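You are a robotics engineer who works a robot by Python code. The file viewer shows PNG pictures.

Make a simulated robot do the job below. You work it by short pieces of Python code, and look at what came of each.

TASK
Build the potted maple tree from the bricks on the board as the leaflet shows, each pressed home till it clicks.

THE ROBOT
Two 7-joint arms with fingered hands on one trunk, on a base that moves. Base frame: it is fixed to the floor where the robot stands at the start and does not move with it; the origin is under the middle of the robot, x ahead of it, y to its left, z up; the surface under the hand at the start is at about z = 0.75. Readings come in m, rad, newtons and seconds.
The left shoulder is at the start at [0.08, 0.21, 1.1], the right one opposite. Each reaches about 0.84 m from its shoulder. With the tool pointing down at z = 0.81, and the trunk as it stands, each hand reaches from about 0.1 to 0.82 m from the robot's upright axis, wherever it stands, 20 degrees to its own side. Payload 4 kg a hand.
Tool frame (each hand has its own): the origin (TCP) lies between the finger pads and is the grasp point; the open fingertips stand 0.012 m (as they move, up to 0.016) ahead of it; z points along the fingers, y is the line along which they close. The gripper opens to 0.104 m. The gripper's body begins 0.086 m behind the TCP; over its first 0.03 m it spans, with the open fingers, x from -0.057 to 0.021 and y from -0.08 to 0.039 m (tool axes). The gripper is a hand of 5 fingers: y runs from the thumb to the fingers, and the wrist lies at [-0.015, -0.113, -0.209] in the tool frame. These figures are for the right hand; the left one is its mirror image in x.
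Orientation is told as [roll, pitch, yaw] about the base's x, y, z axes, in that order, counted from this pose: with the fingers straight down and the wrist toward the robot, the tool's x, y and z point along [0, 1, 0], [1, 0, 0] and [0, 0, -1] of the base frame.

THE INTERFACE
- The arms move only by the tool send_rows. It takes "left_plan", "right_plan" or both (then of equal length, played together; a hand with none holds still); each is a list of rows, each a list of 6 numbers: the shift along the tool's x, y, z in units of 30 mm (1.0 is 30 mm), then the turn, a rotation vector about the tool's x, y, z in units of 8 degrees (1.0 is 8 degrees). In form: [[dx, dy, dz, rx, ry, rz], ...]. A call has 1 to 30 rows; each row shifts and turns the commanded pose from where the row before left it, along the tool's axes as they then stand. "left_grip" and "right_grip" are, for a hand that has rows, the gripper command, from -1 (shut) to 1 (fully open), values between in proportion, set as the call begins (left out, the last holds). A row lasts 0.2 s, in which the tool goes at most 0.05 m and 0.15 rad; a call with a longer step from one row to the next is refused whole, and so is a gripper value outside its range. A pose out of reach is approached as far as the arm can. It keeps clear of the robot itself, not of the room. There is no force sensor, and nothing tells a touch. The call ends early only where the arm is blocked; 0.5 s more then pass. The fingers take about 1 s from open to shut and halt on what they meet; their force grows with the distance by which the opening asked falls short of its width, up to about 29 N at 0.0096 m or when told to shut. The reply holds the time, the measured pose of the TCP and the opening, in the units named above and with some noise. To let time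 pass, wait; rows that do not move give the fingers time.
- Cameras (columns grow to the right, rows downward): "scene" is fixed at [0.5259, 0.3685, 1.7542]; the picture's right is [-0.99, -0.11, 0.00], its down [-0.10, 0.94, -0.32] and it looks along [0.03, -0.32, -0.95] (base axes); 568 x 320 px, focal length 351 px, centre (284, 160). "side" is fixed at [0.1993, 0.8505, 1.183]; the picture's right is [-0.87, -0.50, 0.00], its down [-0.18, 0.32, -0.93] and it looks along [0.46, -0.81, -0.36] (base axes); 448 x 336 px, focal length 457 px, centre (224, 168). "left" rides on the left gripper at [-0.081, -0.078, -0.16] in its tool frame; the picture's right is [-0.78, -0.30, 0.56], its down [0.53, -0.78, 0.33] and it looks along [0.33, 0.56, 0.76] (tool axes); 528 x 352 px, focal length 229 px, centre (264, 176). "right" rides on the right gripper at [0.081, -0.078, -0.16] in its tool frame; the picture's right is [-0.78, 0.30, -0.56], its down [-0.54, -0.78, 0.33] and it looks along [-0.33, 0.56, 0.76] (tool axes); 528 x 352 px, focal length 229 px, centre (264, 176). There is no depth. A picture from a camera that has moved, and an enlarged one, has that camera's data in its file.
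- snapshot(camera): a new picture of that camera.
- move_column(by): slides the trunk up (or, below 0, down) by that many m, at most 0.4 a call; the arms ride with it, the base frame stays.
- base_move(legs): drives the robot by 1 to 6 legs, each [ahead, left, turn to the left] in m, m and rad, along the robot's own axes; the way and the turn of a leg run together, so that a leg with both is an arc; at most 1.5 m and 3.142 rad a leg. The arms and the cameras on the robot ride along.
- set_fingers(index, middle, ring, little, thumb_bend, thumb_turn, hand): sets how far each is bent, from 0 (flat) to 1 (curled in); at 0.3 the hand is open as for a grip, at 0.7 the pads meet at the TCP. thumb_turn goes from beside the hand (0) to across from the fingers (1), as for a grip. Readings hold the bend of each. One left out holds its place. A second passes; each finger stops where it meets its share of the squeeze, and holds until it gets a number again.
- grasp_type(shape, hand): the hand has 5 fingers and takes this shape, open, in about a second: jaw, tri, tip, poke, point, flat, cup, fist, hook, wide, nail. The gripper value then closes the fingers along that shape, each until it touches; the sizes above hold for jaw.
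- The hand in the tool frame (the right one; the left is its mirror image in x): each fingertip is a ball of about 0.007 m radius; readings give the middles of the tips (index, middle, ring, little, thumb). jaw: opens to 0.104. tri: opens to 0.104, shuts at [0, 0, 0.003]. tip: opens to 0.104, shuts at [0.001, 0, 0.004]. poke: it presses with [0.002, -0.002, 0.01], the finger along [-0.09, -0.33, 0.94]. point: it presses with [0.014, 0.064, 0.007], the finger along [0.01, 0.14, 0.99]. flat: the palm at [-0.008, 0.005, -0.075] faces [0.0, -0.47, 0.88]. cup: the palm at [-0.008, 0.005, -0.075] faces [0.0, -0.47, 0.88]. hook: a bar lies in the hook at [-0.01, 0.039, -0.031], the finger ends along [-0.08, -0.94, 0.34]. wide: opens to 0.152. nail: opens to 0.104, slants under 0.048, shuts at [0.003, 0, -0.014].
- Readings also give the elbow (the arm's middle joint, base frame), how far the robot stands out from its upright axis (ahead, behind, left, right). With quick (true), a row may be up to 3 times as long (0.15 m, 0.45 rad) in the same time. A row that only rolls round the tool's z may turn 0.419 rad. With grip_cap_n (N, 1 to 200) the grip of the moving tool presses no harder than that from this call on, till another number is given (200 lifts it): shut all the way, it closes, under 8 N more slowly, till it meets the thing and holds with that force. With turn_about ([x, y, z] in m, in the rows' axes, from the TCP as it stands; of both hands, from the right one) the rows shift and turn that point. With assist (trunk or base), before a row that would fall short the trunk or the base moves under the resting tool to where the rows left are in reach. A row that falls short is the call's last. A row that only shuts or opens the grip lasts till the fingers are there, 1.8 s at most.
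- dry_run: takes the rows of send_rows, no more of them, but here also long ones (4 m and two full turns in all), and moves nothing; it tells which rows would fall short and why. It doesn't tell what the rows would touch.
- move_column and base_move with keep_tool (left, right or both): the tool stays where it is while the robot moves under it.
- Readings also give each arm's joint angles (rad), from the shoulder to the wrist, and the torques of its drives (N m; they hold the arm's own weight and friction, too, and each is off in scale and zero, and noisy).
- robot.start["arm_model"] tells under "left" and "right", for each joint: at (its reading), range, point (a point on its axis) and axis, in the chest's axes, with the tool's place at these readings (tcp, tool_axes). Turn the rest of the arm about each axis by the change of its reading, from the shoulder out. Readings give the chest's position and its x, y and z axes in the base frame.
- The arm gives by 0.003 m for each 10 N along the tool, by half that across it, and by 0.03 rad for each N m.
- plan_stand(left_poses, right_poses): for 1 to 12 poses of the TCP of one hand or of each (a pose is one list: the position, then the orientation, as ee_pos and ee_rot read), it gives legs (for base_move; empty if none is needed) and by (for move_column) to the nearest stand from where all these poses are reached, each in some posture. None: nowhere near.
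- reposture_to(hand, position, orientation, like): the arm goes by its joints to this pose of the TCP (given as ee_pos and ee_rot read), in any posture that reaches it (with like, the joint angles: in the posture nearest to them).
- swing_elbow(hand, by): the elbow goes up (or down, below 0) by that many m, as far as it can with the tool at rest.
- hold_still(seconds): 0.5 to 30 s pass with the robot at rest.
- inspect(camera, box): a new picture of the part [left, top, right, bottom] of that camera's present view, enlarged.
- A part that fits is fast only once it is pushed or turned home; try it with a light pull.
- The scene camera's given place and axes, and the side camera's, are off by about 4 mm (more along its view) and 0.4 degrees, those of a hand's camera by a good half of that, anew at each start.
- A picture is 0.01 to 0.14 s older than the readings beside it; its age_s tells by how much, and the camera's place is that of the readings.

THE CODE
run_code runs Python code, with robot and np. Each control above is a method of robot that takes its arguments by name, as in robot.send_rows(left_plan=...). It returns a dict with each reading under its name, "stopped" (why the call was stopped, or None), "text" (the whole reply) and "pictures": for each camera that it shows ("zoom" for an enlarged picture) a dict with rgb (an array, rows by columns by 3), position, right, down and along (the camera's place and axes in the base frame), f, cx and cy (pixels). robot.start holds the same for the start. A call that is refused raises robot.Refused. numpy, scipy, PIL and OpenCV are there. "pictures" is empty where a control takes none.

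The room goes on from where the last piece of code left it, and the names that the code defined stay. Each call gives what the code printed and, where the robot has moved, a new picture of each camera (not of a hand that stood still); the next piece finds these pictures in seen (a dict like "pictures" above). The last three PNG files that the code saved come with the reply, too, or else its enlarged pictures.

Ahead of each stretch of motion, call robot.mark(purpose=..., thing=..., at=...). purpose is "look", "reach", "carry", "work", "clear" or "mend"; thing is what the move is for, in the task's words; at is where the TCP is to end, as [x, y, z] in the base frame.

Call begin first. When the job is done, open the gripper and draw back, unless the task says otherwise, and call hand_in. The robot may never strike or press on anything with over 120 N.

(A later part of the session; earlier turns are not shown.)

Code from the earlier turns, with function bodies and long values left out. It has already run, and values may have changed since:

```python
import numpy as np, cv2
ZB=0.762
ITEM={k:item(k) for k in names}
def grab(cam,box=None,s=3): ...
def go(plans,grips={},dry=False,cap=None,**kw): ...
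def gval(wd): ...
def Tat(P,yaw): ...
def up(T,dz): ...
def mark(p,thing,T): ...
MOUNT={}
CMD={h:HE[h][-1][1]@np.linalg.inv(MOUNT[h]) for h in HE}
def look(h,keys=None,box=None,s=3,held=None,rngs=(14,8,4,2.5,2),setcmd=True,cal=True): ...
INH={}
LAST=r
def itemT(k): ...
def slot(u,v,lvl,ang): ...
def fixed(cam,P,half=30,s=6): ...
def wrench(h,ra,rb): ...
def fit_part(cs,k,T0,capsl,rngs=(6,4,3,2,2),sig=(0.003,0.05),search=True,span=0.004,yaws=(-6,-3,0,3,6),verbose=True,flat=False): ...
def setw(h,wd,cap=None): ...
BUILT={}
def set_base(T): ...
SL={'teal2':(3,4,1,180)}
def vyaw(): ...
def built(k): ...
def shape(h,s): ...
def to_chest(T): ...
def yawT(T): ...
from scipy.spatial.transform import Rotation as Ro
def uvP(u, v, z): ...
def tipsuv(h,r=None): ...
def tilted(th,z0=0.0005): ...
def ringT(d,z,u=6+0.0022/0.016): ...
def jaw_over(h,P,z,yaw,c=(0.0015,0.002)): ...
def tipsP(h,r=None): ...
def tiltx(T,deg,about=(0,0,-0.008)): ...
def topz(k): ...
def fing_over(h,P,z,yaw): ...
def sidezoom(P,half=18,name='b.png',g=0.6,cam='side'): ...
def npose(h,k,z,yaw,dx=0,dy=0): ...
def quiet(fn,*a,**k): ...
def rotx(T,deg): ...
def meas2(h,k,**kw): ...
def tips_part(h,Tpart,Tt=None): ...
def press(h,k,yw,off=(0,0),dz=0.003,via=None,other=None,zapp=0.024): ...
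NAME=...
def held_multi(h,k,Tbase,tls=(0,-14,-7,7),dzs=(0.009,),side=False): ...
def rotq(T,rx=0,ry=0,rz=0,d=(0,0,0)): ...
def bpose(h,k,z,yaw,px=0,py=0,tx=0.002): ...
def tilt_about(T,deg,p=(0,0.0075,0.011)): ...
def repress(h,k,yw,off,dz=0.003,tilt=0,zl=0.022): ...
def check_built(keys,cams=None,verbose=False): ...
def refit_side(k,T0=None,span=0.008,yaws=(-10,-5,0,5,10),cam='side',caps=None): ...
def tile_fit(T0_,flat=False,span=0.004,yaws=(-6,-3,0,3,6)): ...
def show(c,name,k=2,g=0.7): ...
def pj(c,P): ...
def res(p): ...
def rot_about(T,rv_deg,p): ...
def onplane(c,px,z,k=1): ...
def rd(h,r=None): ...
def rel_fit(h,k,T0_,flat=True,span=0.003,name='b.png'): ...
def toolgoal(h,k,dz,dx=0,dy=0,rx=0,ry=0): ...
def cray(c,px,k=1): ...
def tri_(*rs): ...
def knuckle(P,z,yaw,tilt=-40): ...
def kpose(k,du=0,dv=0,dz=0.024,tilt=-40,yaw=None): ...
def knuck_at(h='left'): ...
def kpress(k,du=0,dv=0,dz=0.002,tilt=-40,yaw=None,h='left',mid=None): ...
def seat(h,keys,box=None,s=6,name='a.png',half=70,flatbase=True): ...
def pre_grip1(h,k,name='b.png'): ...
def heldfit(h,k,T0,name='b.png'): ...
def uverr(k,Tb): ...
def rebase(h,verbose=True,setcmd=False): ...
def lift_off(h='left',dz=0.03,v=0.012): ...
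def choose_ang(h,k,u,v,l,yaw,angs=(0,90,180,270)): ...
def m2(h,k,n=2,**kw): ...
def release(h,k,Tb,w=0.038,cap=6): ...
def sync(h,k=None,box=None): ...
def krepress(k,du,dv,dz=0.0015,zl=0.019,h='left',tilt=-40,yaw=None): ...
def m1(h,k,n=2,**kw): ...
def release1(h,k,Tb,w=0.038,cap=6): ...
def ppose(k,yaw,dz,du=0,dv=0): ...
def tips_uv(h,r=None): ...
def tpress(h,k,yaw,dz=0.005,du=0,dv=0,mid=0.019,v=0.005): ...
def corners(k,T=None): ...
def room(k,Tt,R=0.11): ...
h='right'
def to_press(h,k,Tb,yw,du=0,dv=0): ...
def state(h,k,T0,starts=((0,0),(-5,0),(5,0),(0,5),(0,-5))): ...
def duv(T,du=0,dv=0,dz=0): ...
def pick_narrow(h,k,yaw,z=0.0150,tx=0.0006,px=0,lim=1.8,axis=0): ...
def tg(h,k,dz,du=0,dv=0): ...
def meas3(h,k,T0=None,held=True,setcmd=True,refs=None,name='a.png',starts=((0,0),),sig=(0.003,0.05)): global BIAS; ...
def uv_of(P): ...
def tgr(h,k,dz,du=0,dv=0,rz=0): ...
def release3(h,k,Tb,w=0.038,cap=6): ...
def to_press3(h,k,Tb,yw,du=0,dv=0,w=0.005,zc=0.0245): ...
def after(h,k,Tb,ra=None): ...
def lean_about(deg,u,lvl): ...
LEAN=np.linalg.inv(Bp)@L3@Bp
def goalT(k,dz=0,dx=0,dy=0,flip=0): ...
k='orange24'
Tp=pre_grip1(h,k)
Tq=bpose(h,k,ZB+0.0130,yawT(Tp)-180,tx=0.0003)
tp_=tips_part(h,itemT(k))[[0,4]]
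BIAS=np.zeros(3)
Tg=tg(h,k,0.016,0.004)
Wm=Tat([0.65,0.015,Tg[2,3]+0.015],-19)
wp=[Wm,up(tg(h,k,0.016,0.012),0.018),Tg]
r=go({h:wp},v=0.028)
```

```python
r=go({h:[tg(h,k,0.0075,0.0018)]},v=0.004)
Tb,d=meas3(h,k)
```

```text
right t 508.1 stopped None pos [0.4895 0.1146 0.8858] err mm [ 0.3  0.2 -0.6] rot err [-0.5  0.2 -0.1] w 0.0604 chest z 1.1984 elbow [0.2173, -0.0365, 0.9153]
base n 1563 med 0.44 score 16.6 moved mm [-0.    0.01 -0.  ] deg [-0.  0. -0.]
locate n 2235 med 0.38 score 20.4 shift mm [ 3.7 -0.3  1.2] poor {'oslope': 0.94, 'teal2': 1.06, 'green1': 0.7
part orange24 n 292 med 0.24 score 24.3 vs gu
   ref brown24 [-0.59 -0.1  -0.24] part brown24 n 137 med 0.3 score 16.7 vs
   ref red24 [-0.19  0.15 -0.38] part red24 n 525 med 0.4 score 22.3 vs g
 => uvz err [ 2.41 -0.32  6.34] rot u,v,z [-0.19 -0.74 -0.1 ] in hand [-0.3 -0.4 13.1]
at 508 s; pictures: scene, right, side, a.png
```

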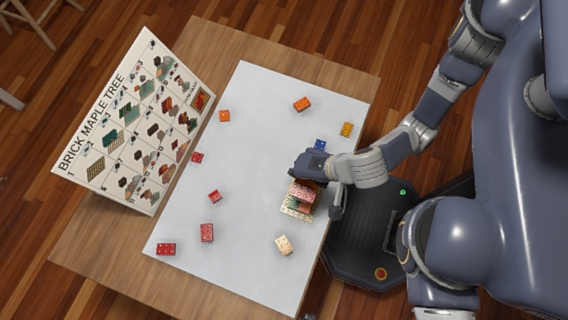

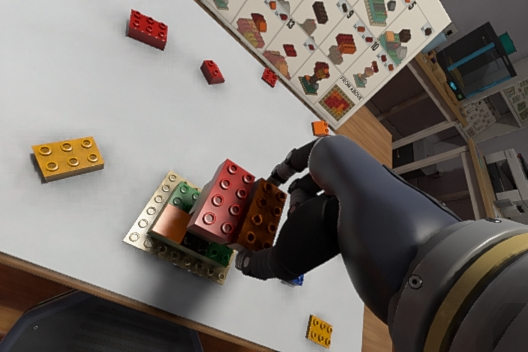

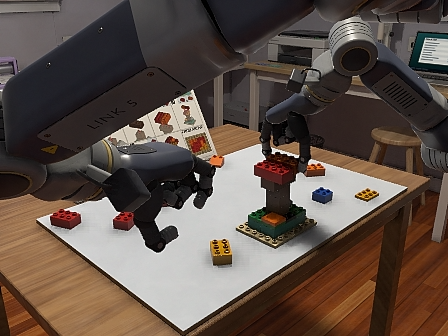

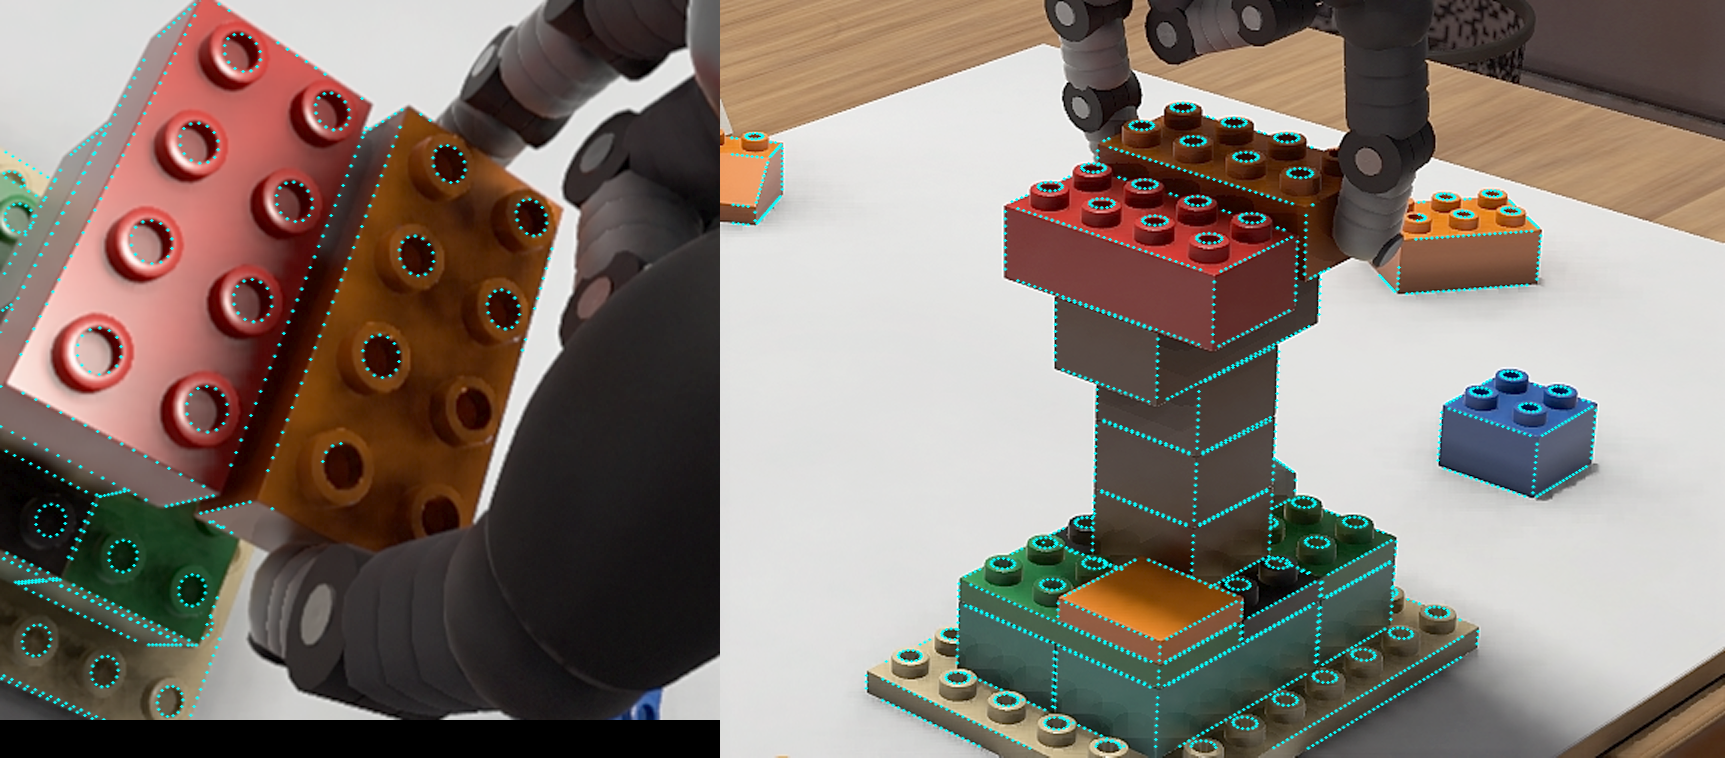

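```python
r=go({h:[tg(h,k,0.0060,0.0001),tg(h,k,0.0028,0.0)]},v=0.002,blend=0.001)
Tb,d=meas3(h,k)
```

```text
right t 509.7 stopped None pos [0.4882 0.117  0.8824] err mm [-1.4  0.7  0.6] rot err [-0.4  0.  -0.1] w 0.0597 chest z 1.1984 elbow [0.2171, -0.0356, 0.9102]
base n 1562 med 0.44 score 16.5 moved mm [-0.   -0.01 -0.  ] deg [-0.  0. -0.]
locate n 2210 med 0.39 score 20.3 shift mm [2.3 0.2 1.5] poor {'oslope': 1.0, 'teal2': 1.14, 'green1': 0.81, '
part orange24 n 281 med 0.27 score 24.1 vs gu
   ref brown24 [-0.57 -0.08 -0.27] part brown24 n 135 med 0.31 score 16.5 v
   ref red24 [-0.19  0.16 -0.39] part red24 n 524 med 0.42 score 21.7 vs 
 => uvz err [ 0.83 -0.18  4.2 ] rot u,v,z [-0.46 -0.1  -0.86] in hand [-0.1 -0.2 12.8]
at 510 s; pictures: scene, side, a.png
```

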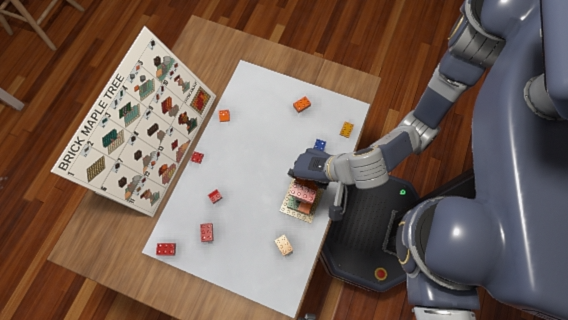

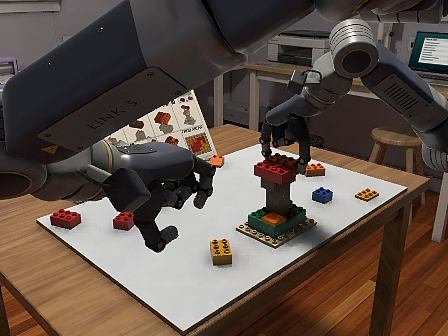

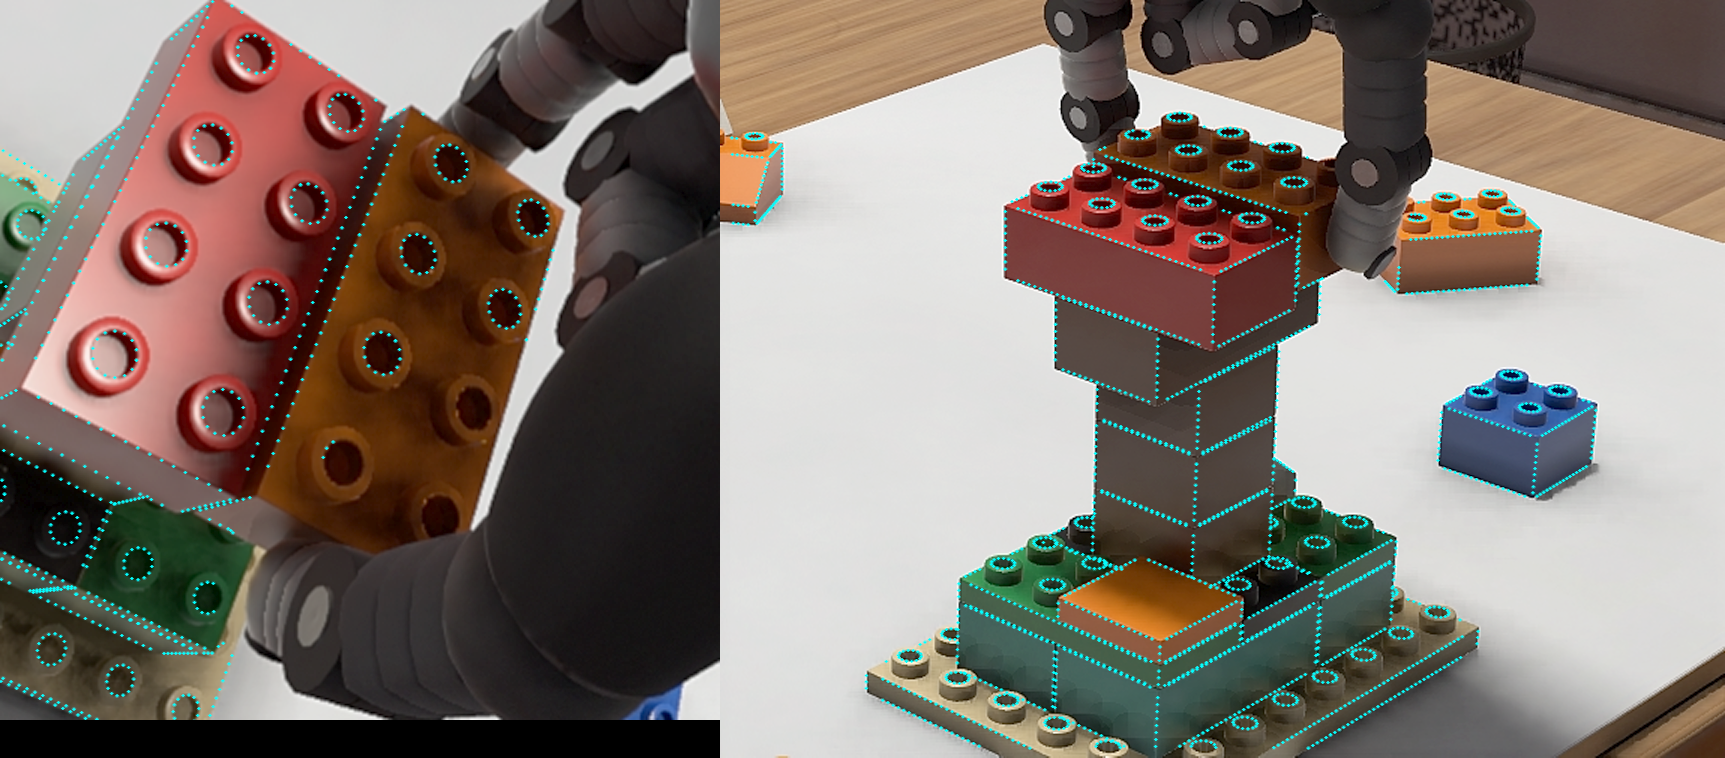

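```python
r=go({h:[tgr(h,k,0.0034,-0.0002,0,0.2)]},v=0.001)
Tb,d=meas3(h,k)
```

```text
right t 510.4 stopped None pos [0.4896 0.1178 0.8801] err mm [ 0.3  1.5 -1.9] rot err [-0.3  0.  -0.1] w 0.06 chest z 1.1984 elbow [0.2161, -0.0373, 0.9111]
base n 1554 med 0.43 score 16.6 moved mm [-0.04 -0.   -0.  ] deg [-0.  0. -0.]
locate n 2210 med 0.36 score 20.1 shift mm [ 3.  -0.3  1.1] poor {'oslope': 0.86, 'teal2': 1.21, 'green1': 0.7
part orange24 n 284 med 0.29 score 23.7 vs gu
   ref brown24 [-0.53 -0.15 -0.24] part brown24 n 135 med 0.29 score 16.3 v
   ref red24 [-0.16  0.12 -0.37] part red24 n 524 med 0.38 score 21.4 vs 
 => uvz err [0.23 0.28 3.32] rot u,v,z [-0.02 -1.17  0.27] in hand [-0.7 -0.1 12.7]
at 510 s; pictures: scene, side, a.png
```

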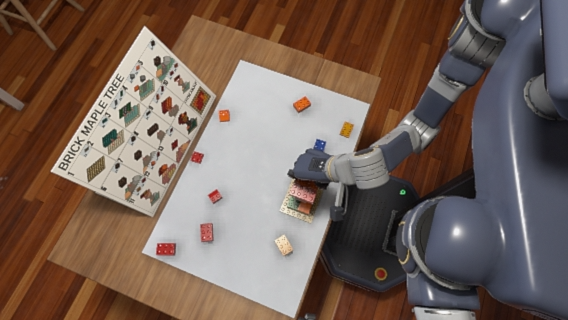

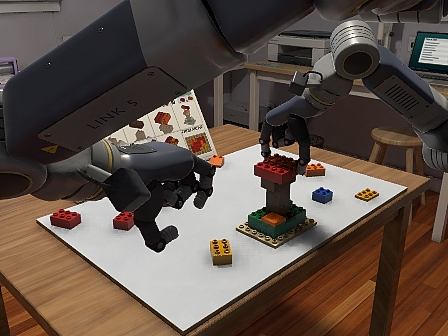

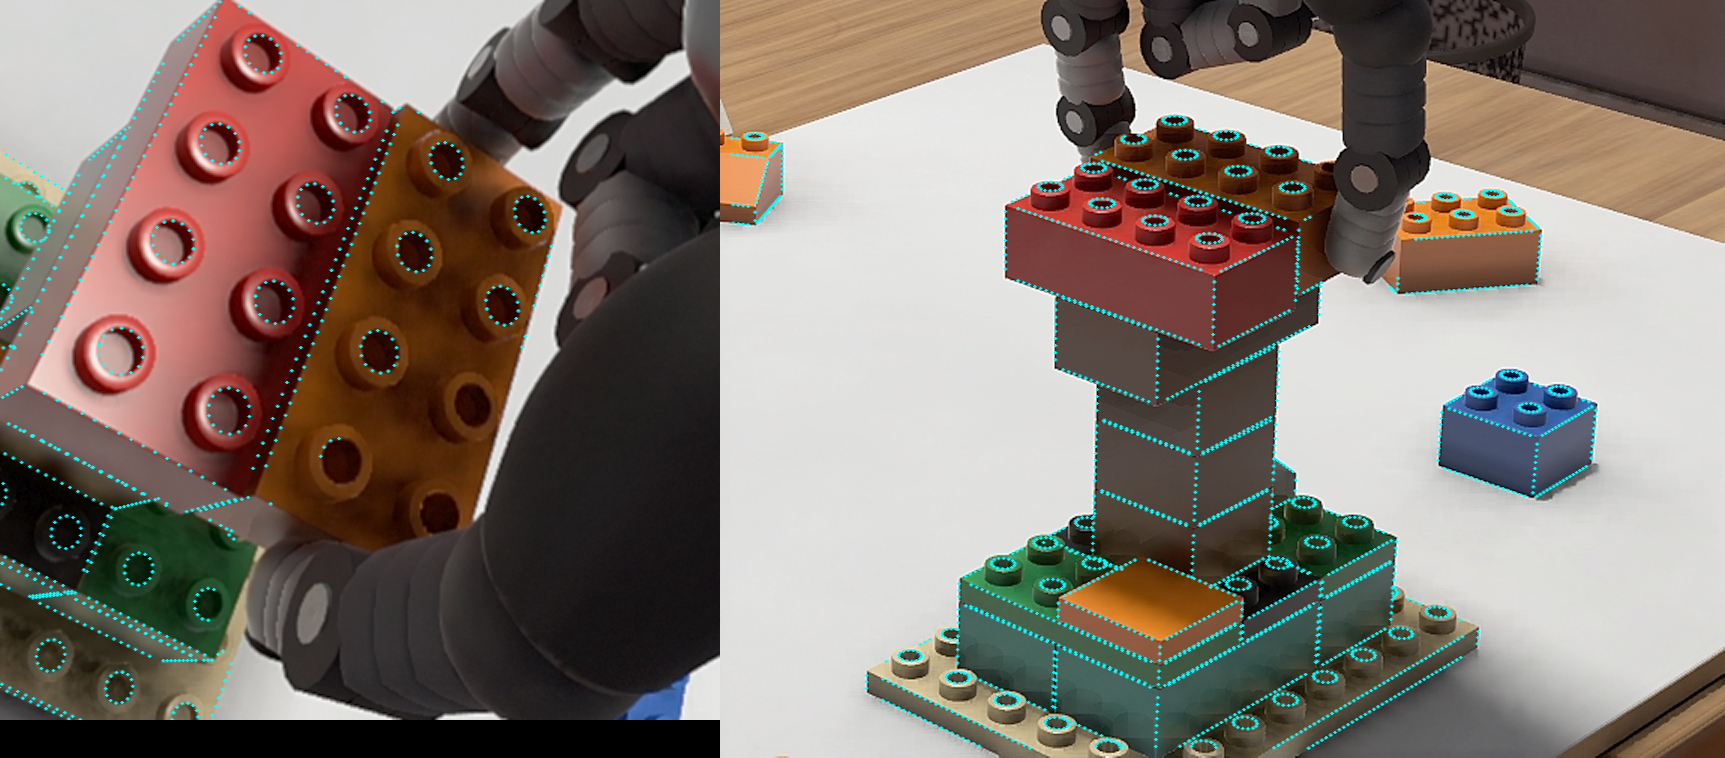

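```python
def ppose(k,yaw,dz,du=0,dv=0,tilt=None):
    u,v,l,a=SL[k]; P=uvP(u+du,v+dv,0)
    T=Tat([P[0],P[1],topz(k)+dz],yaw)
    return rot_about(T,[PT if tilt is None else tilt,0,0],[0,0,0.0035])
PT=-2.5
Tb,ok=release3(h,k,Tb,w=0.070)
if ok:
    yw=vyaw()
    Tb=to_press3(h,k,Tb,yw,-0.13,0.0,w=0.007)
    print(uv_of((Tb@np.array([0,0,0.0236,1]))[:3]))
```

```text
right t 511.7 stopped None pos [0.4892 0.118  0.8812] err mm [-0.2  1.6 -0.6] rot err [-0.4  0.1  0.3] w 0.0712 chest z 1.1984 elbow [0.2161, -0.0373, 0.9111]
[[-0.0001, 0.0405, 0.0051], [-0.0087, -0.0036, -0.0492], [-0.0008, -0.0418, 0.0034]] [0.43, 0.94, 0.98, 0.98, 0.42, 1.0] [-0.19, 10.43, -0.32, 4.25, -0.44, 0.38, -0.02]
 => uvz err [0.25 0.27 3.33] rot u,v,z [-0.02 -1.15  0.38] in hand [-0.9  0.  11.7]
captured True
right t 513.2 stopped None pos [0.4889 0.1186 0.9112] err mm [0.2 2.4 1.3] rot err [-0.1 -0.3  0.2] w 0.0712 chest z 1.1984 elbow [0.2192, -0.0338, 0.9131]
right t 514.9 stopped None pos [0.489  0.1188 0.9112] err mm [0.3 2.6 1.3] rot err [-0.2 -0.3  0.2] w 0.0093 chest z 1.1984 elbow [0.2192, -0.0338, 0.9131]
[[0.0024, 0.0066, 0.0025], [-0.0085, -0.0037, -0.0468], [-0.0006, -0.0101, 0.0024]] [0.7, 0.93, 0.95, 0.97, 0.67, 1.0] [-0.3, 10.27, -0.58, 3.09, -0.43, 0.54, -0.1]
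 => uvz err [0.22 0.19 3.27] rot u,v,z [-0.21 -1.02  0.34] in hand [-1.1 -2.3 41.5]
[[4.69, 3.45, 152.23], [4.88, 2.41, 151.54]] 129.1
[  4.8266   3.0163 136.435 ]
at 515 s; pictures: scene, right, side, a.png
```

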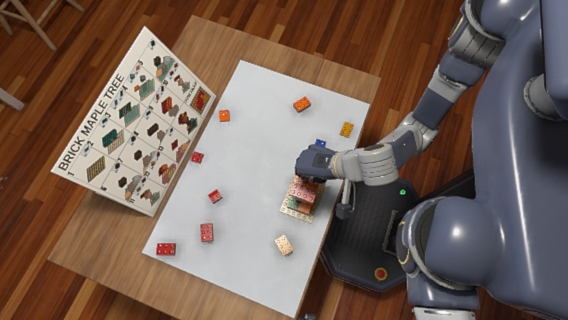

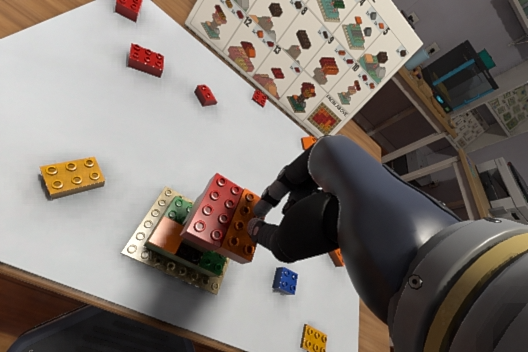

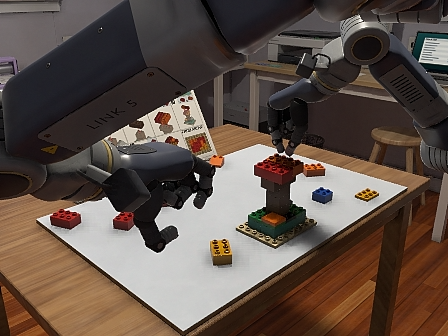

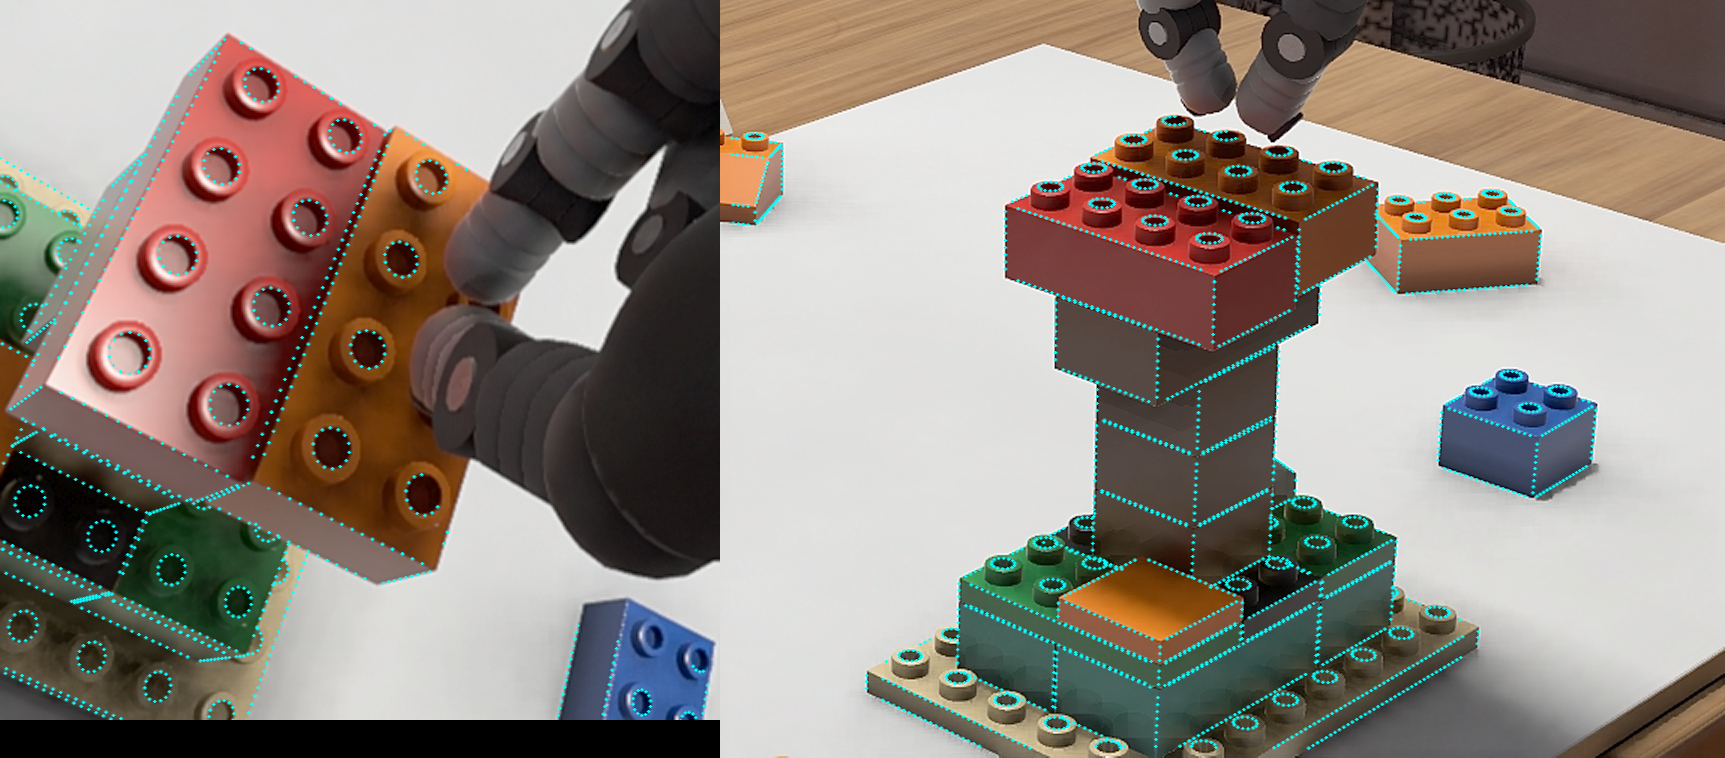

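```python
ra=LAST
wp=[ppose(k,yw,0.019,-0.15,0.03),ppose(k,yw,0.012,-0.04,0.03),ppose(k,yw,0.0045,-0.02,0.0)]
mark('work',NAME[k],wp[-1])
rb=go({h:wp},v=0.004,blend=0.002)
print('force',wrench(h,ra,rb)[0].round(1),rb[h+'_fingertips'][0],rb[h+'_fingertips'][4])
def unlean():
    global LEAN
    LEAN=np.eye(4); Bp=itemT('base')
    for j in BUILT: BUILT[j]=np.linalg.inv(Bp)@slot(*SL[j])
    set_base(Bp)
def tower(keys):
    cs=fixed('side',uvP(4,3,0.085),60,6); B=slot(0,0,0,0)
    for j in keys:
        T0_=slot(*SL[j])
        Tr,s4=quiet(fit_part,[cs],j,T0_,[[]],search=False,rngs=(8,6,4,3,2,2),sig=(0.0007,0.05))
        b=(Tr[:3,3]-T0_[:3,3])@B[:3,:3]*1e3; rv=np.degrees(Ro.from_matrix(Tr[:3,:3]@T0_[:3,:3].T).as_rotvec())@B[:3,:3]
        print(j,b.round(2),rv.round(2),s4.strip()[:44])
unlean()
Tb,d=after(h,k,Tb)
tower(['brownC','brown24','red24'])
```

```text
right t 516.5 stopped None pos [0.4879 0.1162 0.8956] err mm [-0.3  1.7  5.7] rot err [ 0.3 -0.5  0.1] w 0.0063 chest z 1.199 elbow [0.2117, -0.0462, 0.908]
force [  0.1  -0.3 -14.1] [0.001, 0.011, 0.0047] [-0.0006, -0.0113, 0.0027]
base n 1550 med 0.4 score 16.8 moved mm [-0.08 -0.07 -0.  ] deg [-0.   -0.    0.02]
locate n 2399 med 0.34 score 20.2 shift mm [3.5 0.6 1.2] poor {'oslope': 0.74, 'teal2': 0.95, 'brownB': 0.91}
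part orange24 n 237 med 0.19 score 23.6 vs gu
   ref brown24 [-0.18 -0.17 -0.03] part brown24 n 134 med 0.28 score 16.2 v
   ref red24 [ 0.02  0.04 -0.19] part red24 n 523 med 0.32 score 21.9 vs 
 => uvz err [0.25 0.27 0.13] rot u,v,z [ 0.52 -0.17  0.47] in hand [-0.6 -0.6 31. ]
corners [([6.03, 1.02], -0.1), ([4.03, 1.0], -0.2), ([3.99, 5.0], 0.4), ([5.99, 5.02], 0.5)]
tips [[4.92, 3.65, 135.68], [5.03, 2.26, 136.52]] top 128.0
brownC [-0.19 -0.04 -0.13] [0.18 0.62 0.04] part brownC n 71 med 0.13 score 12.5 vs gues
brown24 [-0.41 -0.33  0.02] [-0.31  0.34  0.29] part brown24 n 86 med 0.31 score 16.0 vs gue
red24 [-0.48 -0.43 -0.  ] [ 0.16 -0.    0.3 ] part red24 n 247 med 0.21 score 23.1 vs gues
at 517 s; pictures: scene, right, side, a.png, c.png
```

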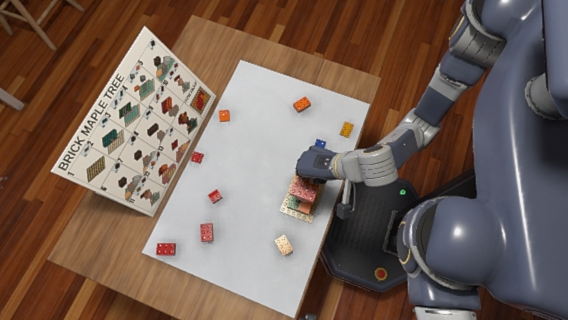

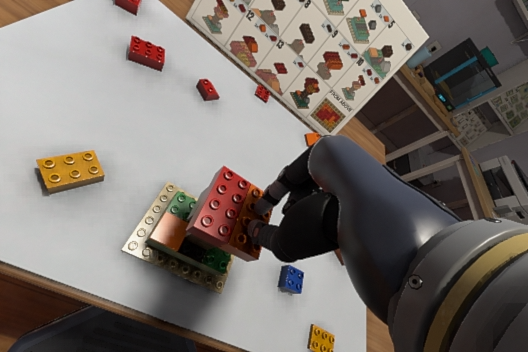

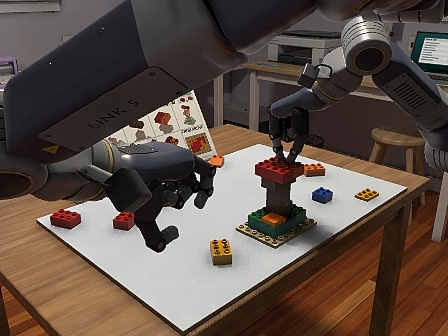

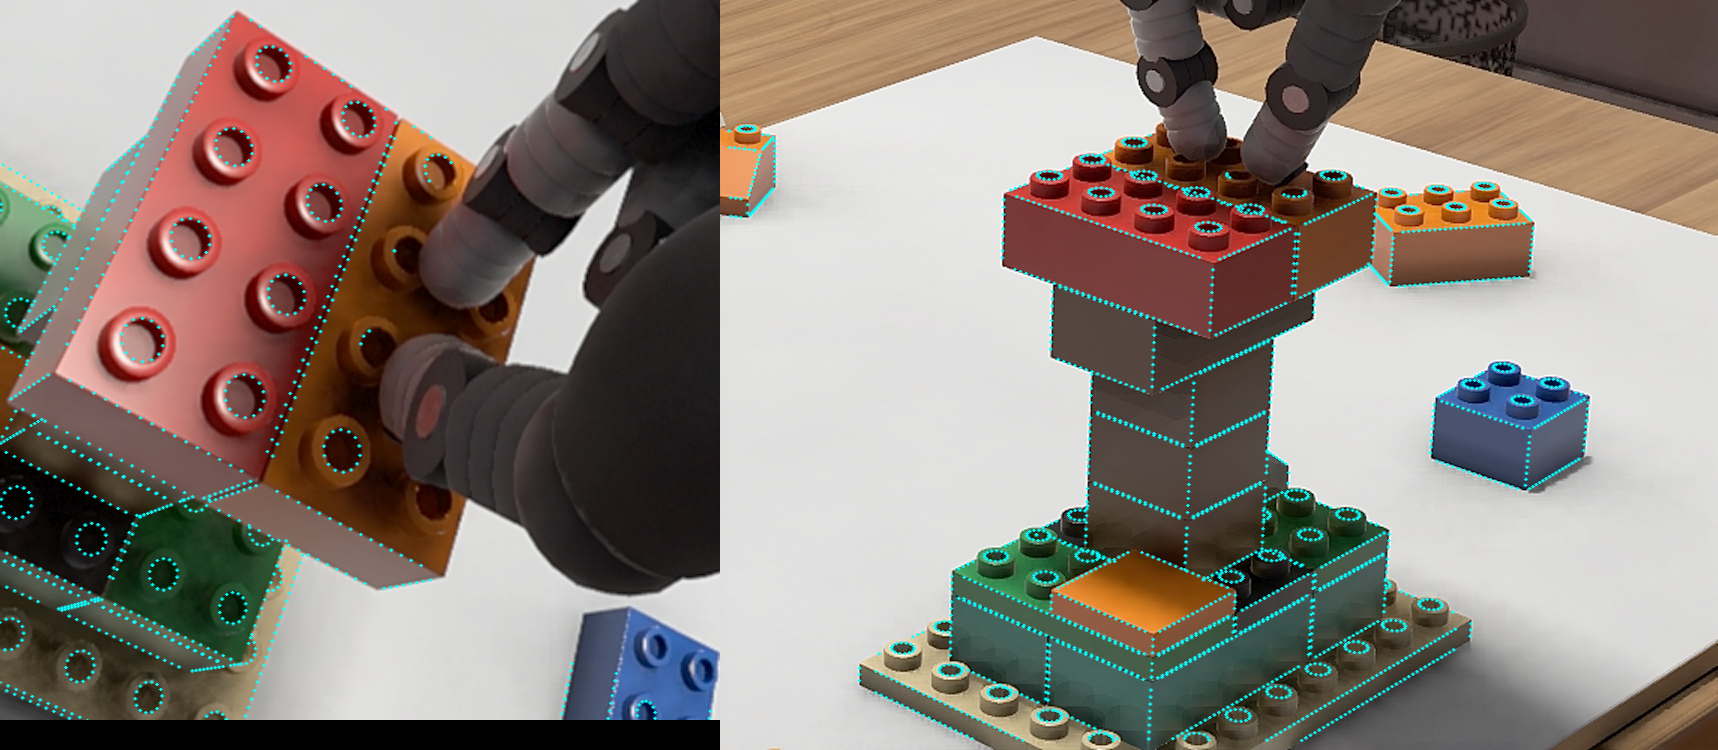

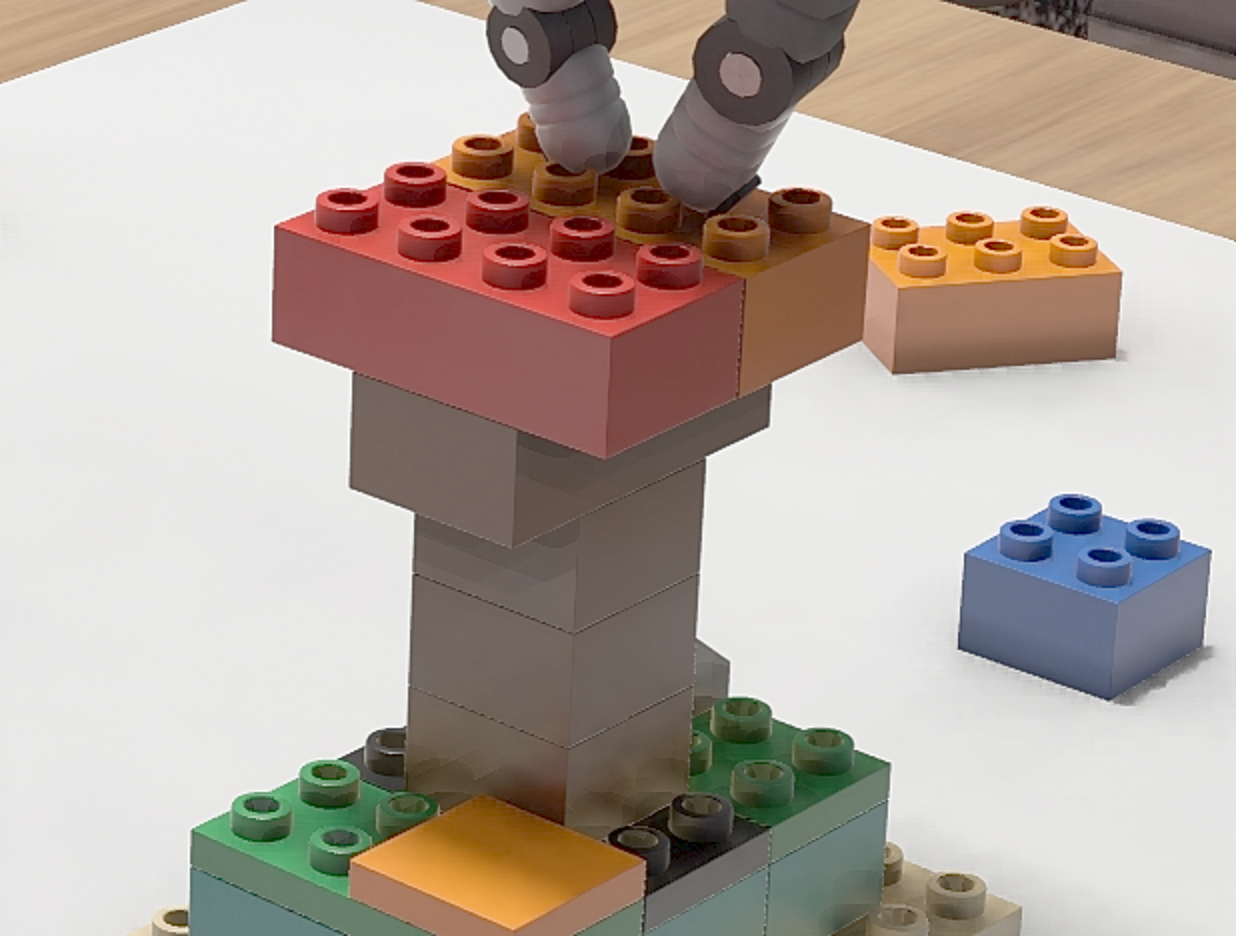

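```python
def handzoom(h,P,half=14,name='b.png',g=0.6,Tt=None):
    Tc=(TT_ if Tt is None else Tt)@MOUNT[h]; c0=robot.snapshot(camera=h)['pictures'][h]
    q=Tc[:3,:3].T@(np.array(P)-Tc[:3,3]); u=c0['cx']+c0['f']*q[0]/q[2]; v=c0['cy']+c0['f']*q[1]/q[2]
    c=grab(h,[u-half*1.3,v-half,u+half*1.3,v+half],6); show(c,name,max(1,int(900/c['rgb'].shape[1])),g)
handzoom(h,uvP(4,5,0.128),14,'b.png')
handzoom(h,uvP(4,1,0.120),18,'a.png')
sidezoom(uvP(4,4.5,0.128),half=12,name='c.png',g=0.5)
```

```text
b.png (168, 216, 3) 4
a.png (216, 282, 3) 3
at 517 s; pictures: b.png, a.png, c.png
```

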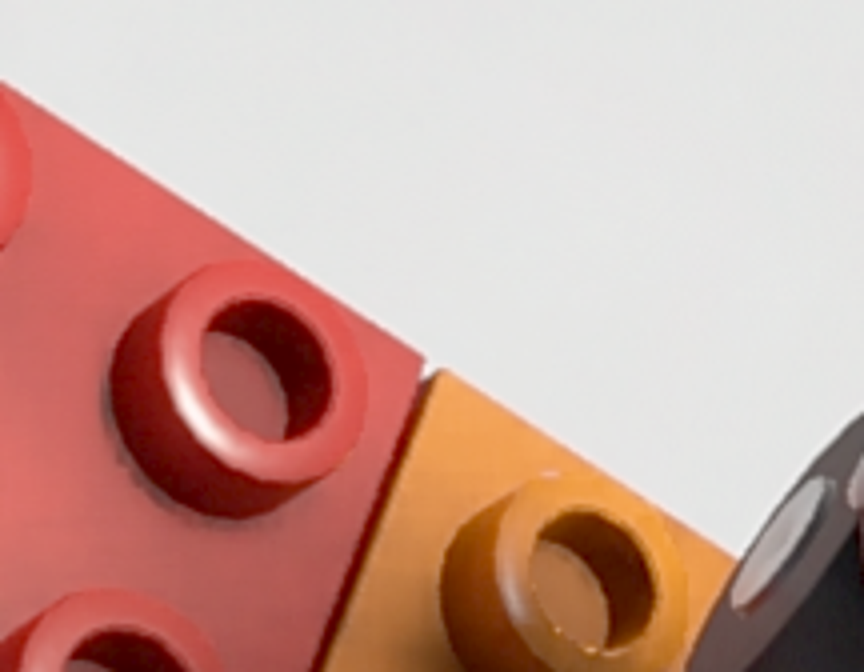

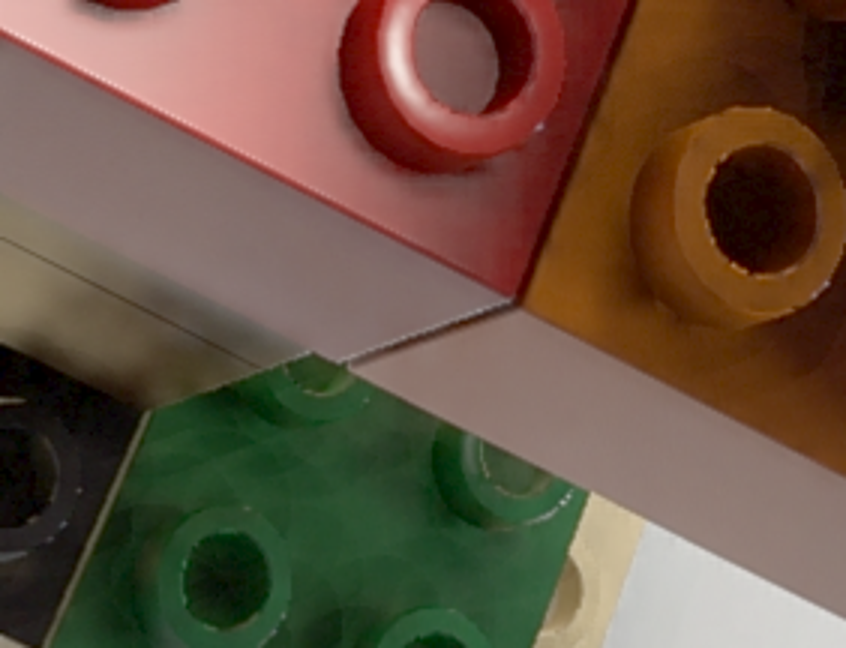

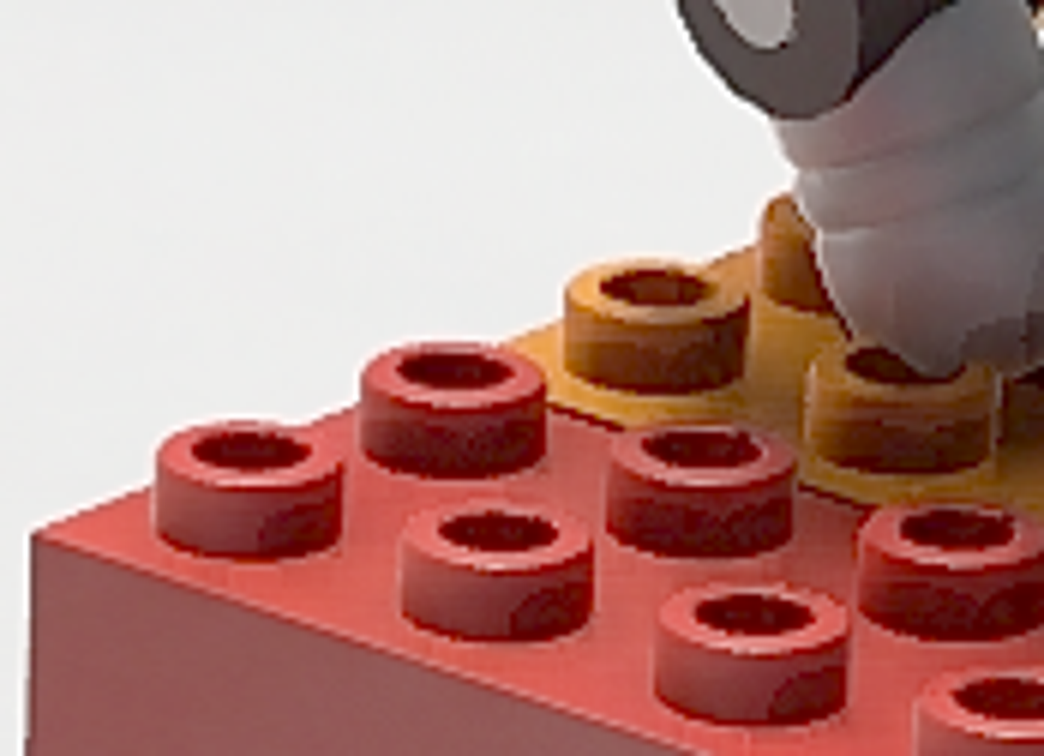

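```python
built('orange24')
mark('clear',NAME['orange24'],up(CMD['right'],0.03))
r=go({'right':[up(CMD['right'],0.008),up(CMD['right'],0.028)]},v=0.009,blend=0.002)
h='left';k='red23a'
Tq=bpose(h,k,ZB+0.0135,-77.7,tx=0.0004); room(k,Tq)
mark('reach',NAME[k],Tq)
r=shape('left','tip')
P=uvP(4+140/16,3-10/16,0); PARK_R=Tat([P[0],P[1],0.88],-20)
pl={'right':[duv(CMD['right'],0.07,0,0.004),PARK_R],'left':[up(Tq,0.10),up(Tq,0.032)]}
print(quiet(go,pl,dry=True)[0].split('\n')[0])
r=go(pl,grips={'left':gval(0.055),'right':gval(0.038)},cap=6,v=0.035)
Tp=pre_grip1(h,k)
print(r[h+'_fingertips'],r[h+'_bend'])
```

```text
right t 518.0 stopped None pos [0.4884 0.1142 0.9167] err mm [ 0.2 -0.3 -1.2] rot err [-0.1 -0.1 -0. ] w 0.0079 chest z 1.1985 elbow [0.2197, -0.0286, 0.9136]
red23b [[87.0, -21.0], [90.0, -52.0], [138.0, -48.0], [134.0, -16.0]]
rslope [[-5.0, 107.0], [-33.0, 122.0], [-49.0, 95.0], [-21.0, 79.0]]
left t 518.9 stopped None pos [0.4698 0.4574 0.9229] err mm [ 0.1 -0.2  2.3] rot err [ 0.1 -0.3  0. ] w 0.0932 chest z 1.1985 elbow [0.2598, 0.5818, 1.2226]
every row is in reach
right t 522.3 stopped None pos [ 0.445  -0.0022  0.8792] err mm [-1.2  0.8 -0.8] rot err [-0.  -0.3 -0.1] w 0.0365 chest z 1.1982 elbow [0.1703, -0.1437, 0.8966]
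left t 522.3 stopped None pos [0.75   0.2607 0.8036] err mm [0.7 0.2 1.8] rot err [-0.1 -0.   0.2] w 0.0554 chest z 1.1982 elbow [0.4951, 0.4972, 1.1546]
locate n 503 med 0.41 score 23.6 shift mm [ 0.1 -1.4  0.6] poor {}
 tool by vision [0.7493 0.2612 0.8026] [ -0.19   0.14 -77.59] vs cmd mm [-0.06  0.68  0.81] [0.09 0.22 0.11]
 part red23a n 175 med 0.2 score 23.2 vs guess mm [-0.02  0.06 -0.  ] deg [ 0.    0.   -0.07] sd/px [0.04 0.04 0.  ]
 part in hand mm [-0.3  0.5 46.3] yaw 102.2
[[-35.0, -1.0, 42.4], [34.7, -0.2, 43.8]]
[[0.0004, 0.0354, 0.0038], [0.0091, -0.0038, -0.0466], [0.0252, -0.0072, -0.056], [0.0353, -0.0079, -0.0619], [-0.0002, -0.0343, 0.0026]] [0.48, 0.93, 0.95, 0.96, 0.5, 1.0]
at 522 s; pictures: scene, right, left, side, b.png
```

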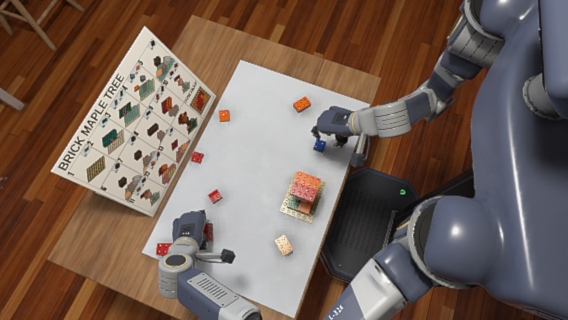

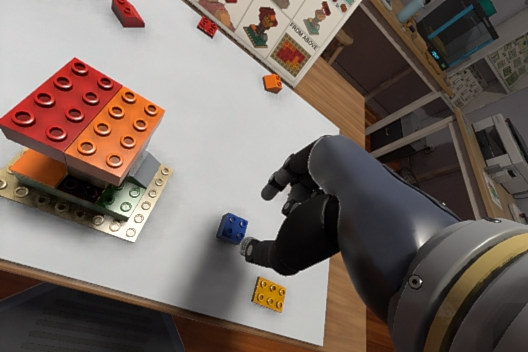

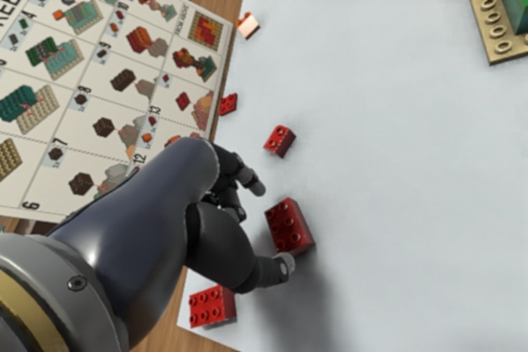

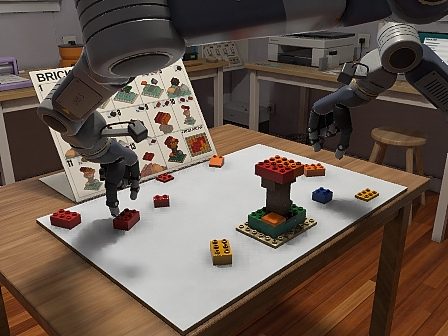

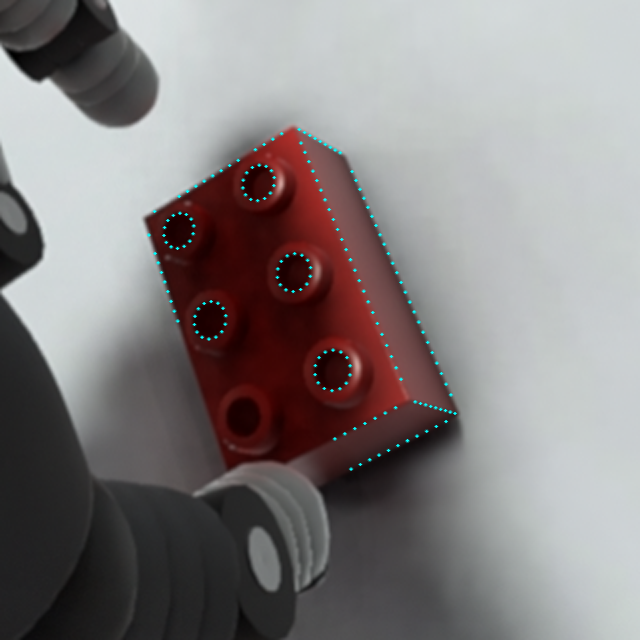

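```python
def pick_long(h,k,yaw,w,z=0.0138,tx=0.0003,ty=0.0,px=0):
    Tq=bpose(h,k,ZB+z,yaw,tx=tx,px=px); Tq[:3,3]+=Tq[:3,1]*ty
    r=go({h:[up(Tq,0.018),Tq]},v=0.012)
    cf,s_=quiet(look,h,keys=[j for j in ITEM if j!='base' and j not in BUILT],cal=False)
    tp_=tips_part(h,itemT(k))[[0,4]]; print(tp_.round(1).tolist())
    if not(abs(tp_[:,1].mean())<1.9 and abs(tp_[:,0].mean())<2.5): print('OFF CENTRE'); return None
    r=setw(h,w,6)
    return heldfit(h,k,itemT(k))
def lift_check(h,k):
    global BIAS
    BIAS=np.zeros(3)
    mark('carry',NAME[k],tg(h,k,0.003))
    r=go({h:[up(CMD[h],0.010),up(CMD[h],0.03)]},v=0.009)
    print(r[h+'_gripper_width'],r[h+'_fingertips'][0],r[h+'_fingertips'][4])
    return heldfit(h,k,CMD[h]@INH[h])
Tb=pick_long(h,k,yawT(Tp)-180,0.041,ty=-0.0005)
if Tb is not None:
    choose_ang(h,k,5.5,4,20,-105,(0,180))
    Tb=lift_check(h,k)
```

```text
left t 523.8 stopped None pos [0.7486 0.263  0.7713] err mm [-0.5  2.   1.2] rot err [ 0.1 -0.3  0.2] w 0.0554 chest z 1.1981 elbow [0.497, 0.4894, 1.1353]
[[-35.2, -1.2, 9.8], [34.5, -0.4, 11.0]]
left t 524.9 stopped None pos [0.7486 0.2632 0.7715] err mm [-0.9  2.2  1.6] rot err [ 0.  -0.1  0.1] w 0.0436 chest z 1.1981 elbow [0.497, 0.4894, 1.1353]
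[[-0.0004, 0.0288, 0.0038], [0.0085, -0.0048, -0.0512], [0.0001, -0.0284, 0.0029]] [0.53, 0.96, 0.98, 0.99, 0.52, 1.0] [0.49, 13.48, 2.72, 0.63, 0.52, 0.09, 0.06]
locate n 395 med 0.45 score 23.4 shift mm [ 2.1 -1.1  0.2] poor {}
 tool by vision [0.7497 0.2611 0.7701] [  0.21   0.08 -77.61] vs cmd mm [0.12 0.06 0.23] [0.02 0.04 0.03]
 part red23a n 125 med 0.19 score 22.0 vs guess mm [ 0.26  1.09 -0.1 ] deg [ 0.    0.06 -0.44] sd/px [0.25 0.19 0.45]
 in hand [-0.4 -0.7 13.9] z-ZB -0.1 tilt [ 0.1 -0. ] tips [[-29.5, -0.3, 10.1], [27.7, -0.1, 11.1]]
ang 180 tool yaw -104.5
left t 526.4 stopped None pos [0.7489 0.2628 0.8001] err mm [-0.7  1.7  0. ] rot err [ 0.  -0.1  0.2] w 0.0436 chest z 1.1981 elbow [0.4929, 0.5005, 1.1513]
0.0436 [-0.0004, 0.0288, 0.0038] [0.0001, -0.0284, 0.0029]
locate n 514 med 0.43 score 23.5 shift mm [ 0.5 -0.1  1. ] poor {}
 tool by vision [0.7493 0.2614 0.7998] [  0.23   0.08 -77.6 ] vs cmd mm [-0.34  0.29 -0.31] [ 0.01 -0.02  0.01]
 part red23a n 127 med 0.26 score 21.3 vs guess mm [-0.66  0.54  0.05] deg [0.31 0.23 0.13] sd/px [0.22 0.16 0.39]
 in hand [-0.7 -1.  13.6] z-ZB 29.9 tilt [ 0.3 -0.3] tips [[-29.8, -0.4, 9.9], [27.4, -0.4, 10.5]]
at 526 s; pictures: scene, left, side, b.png
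```

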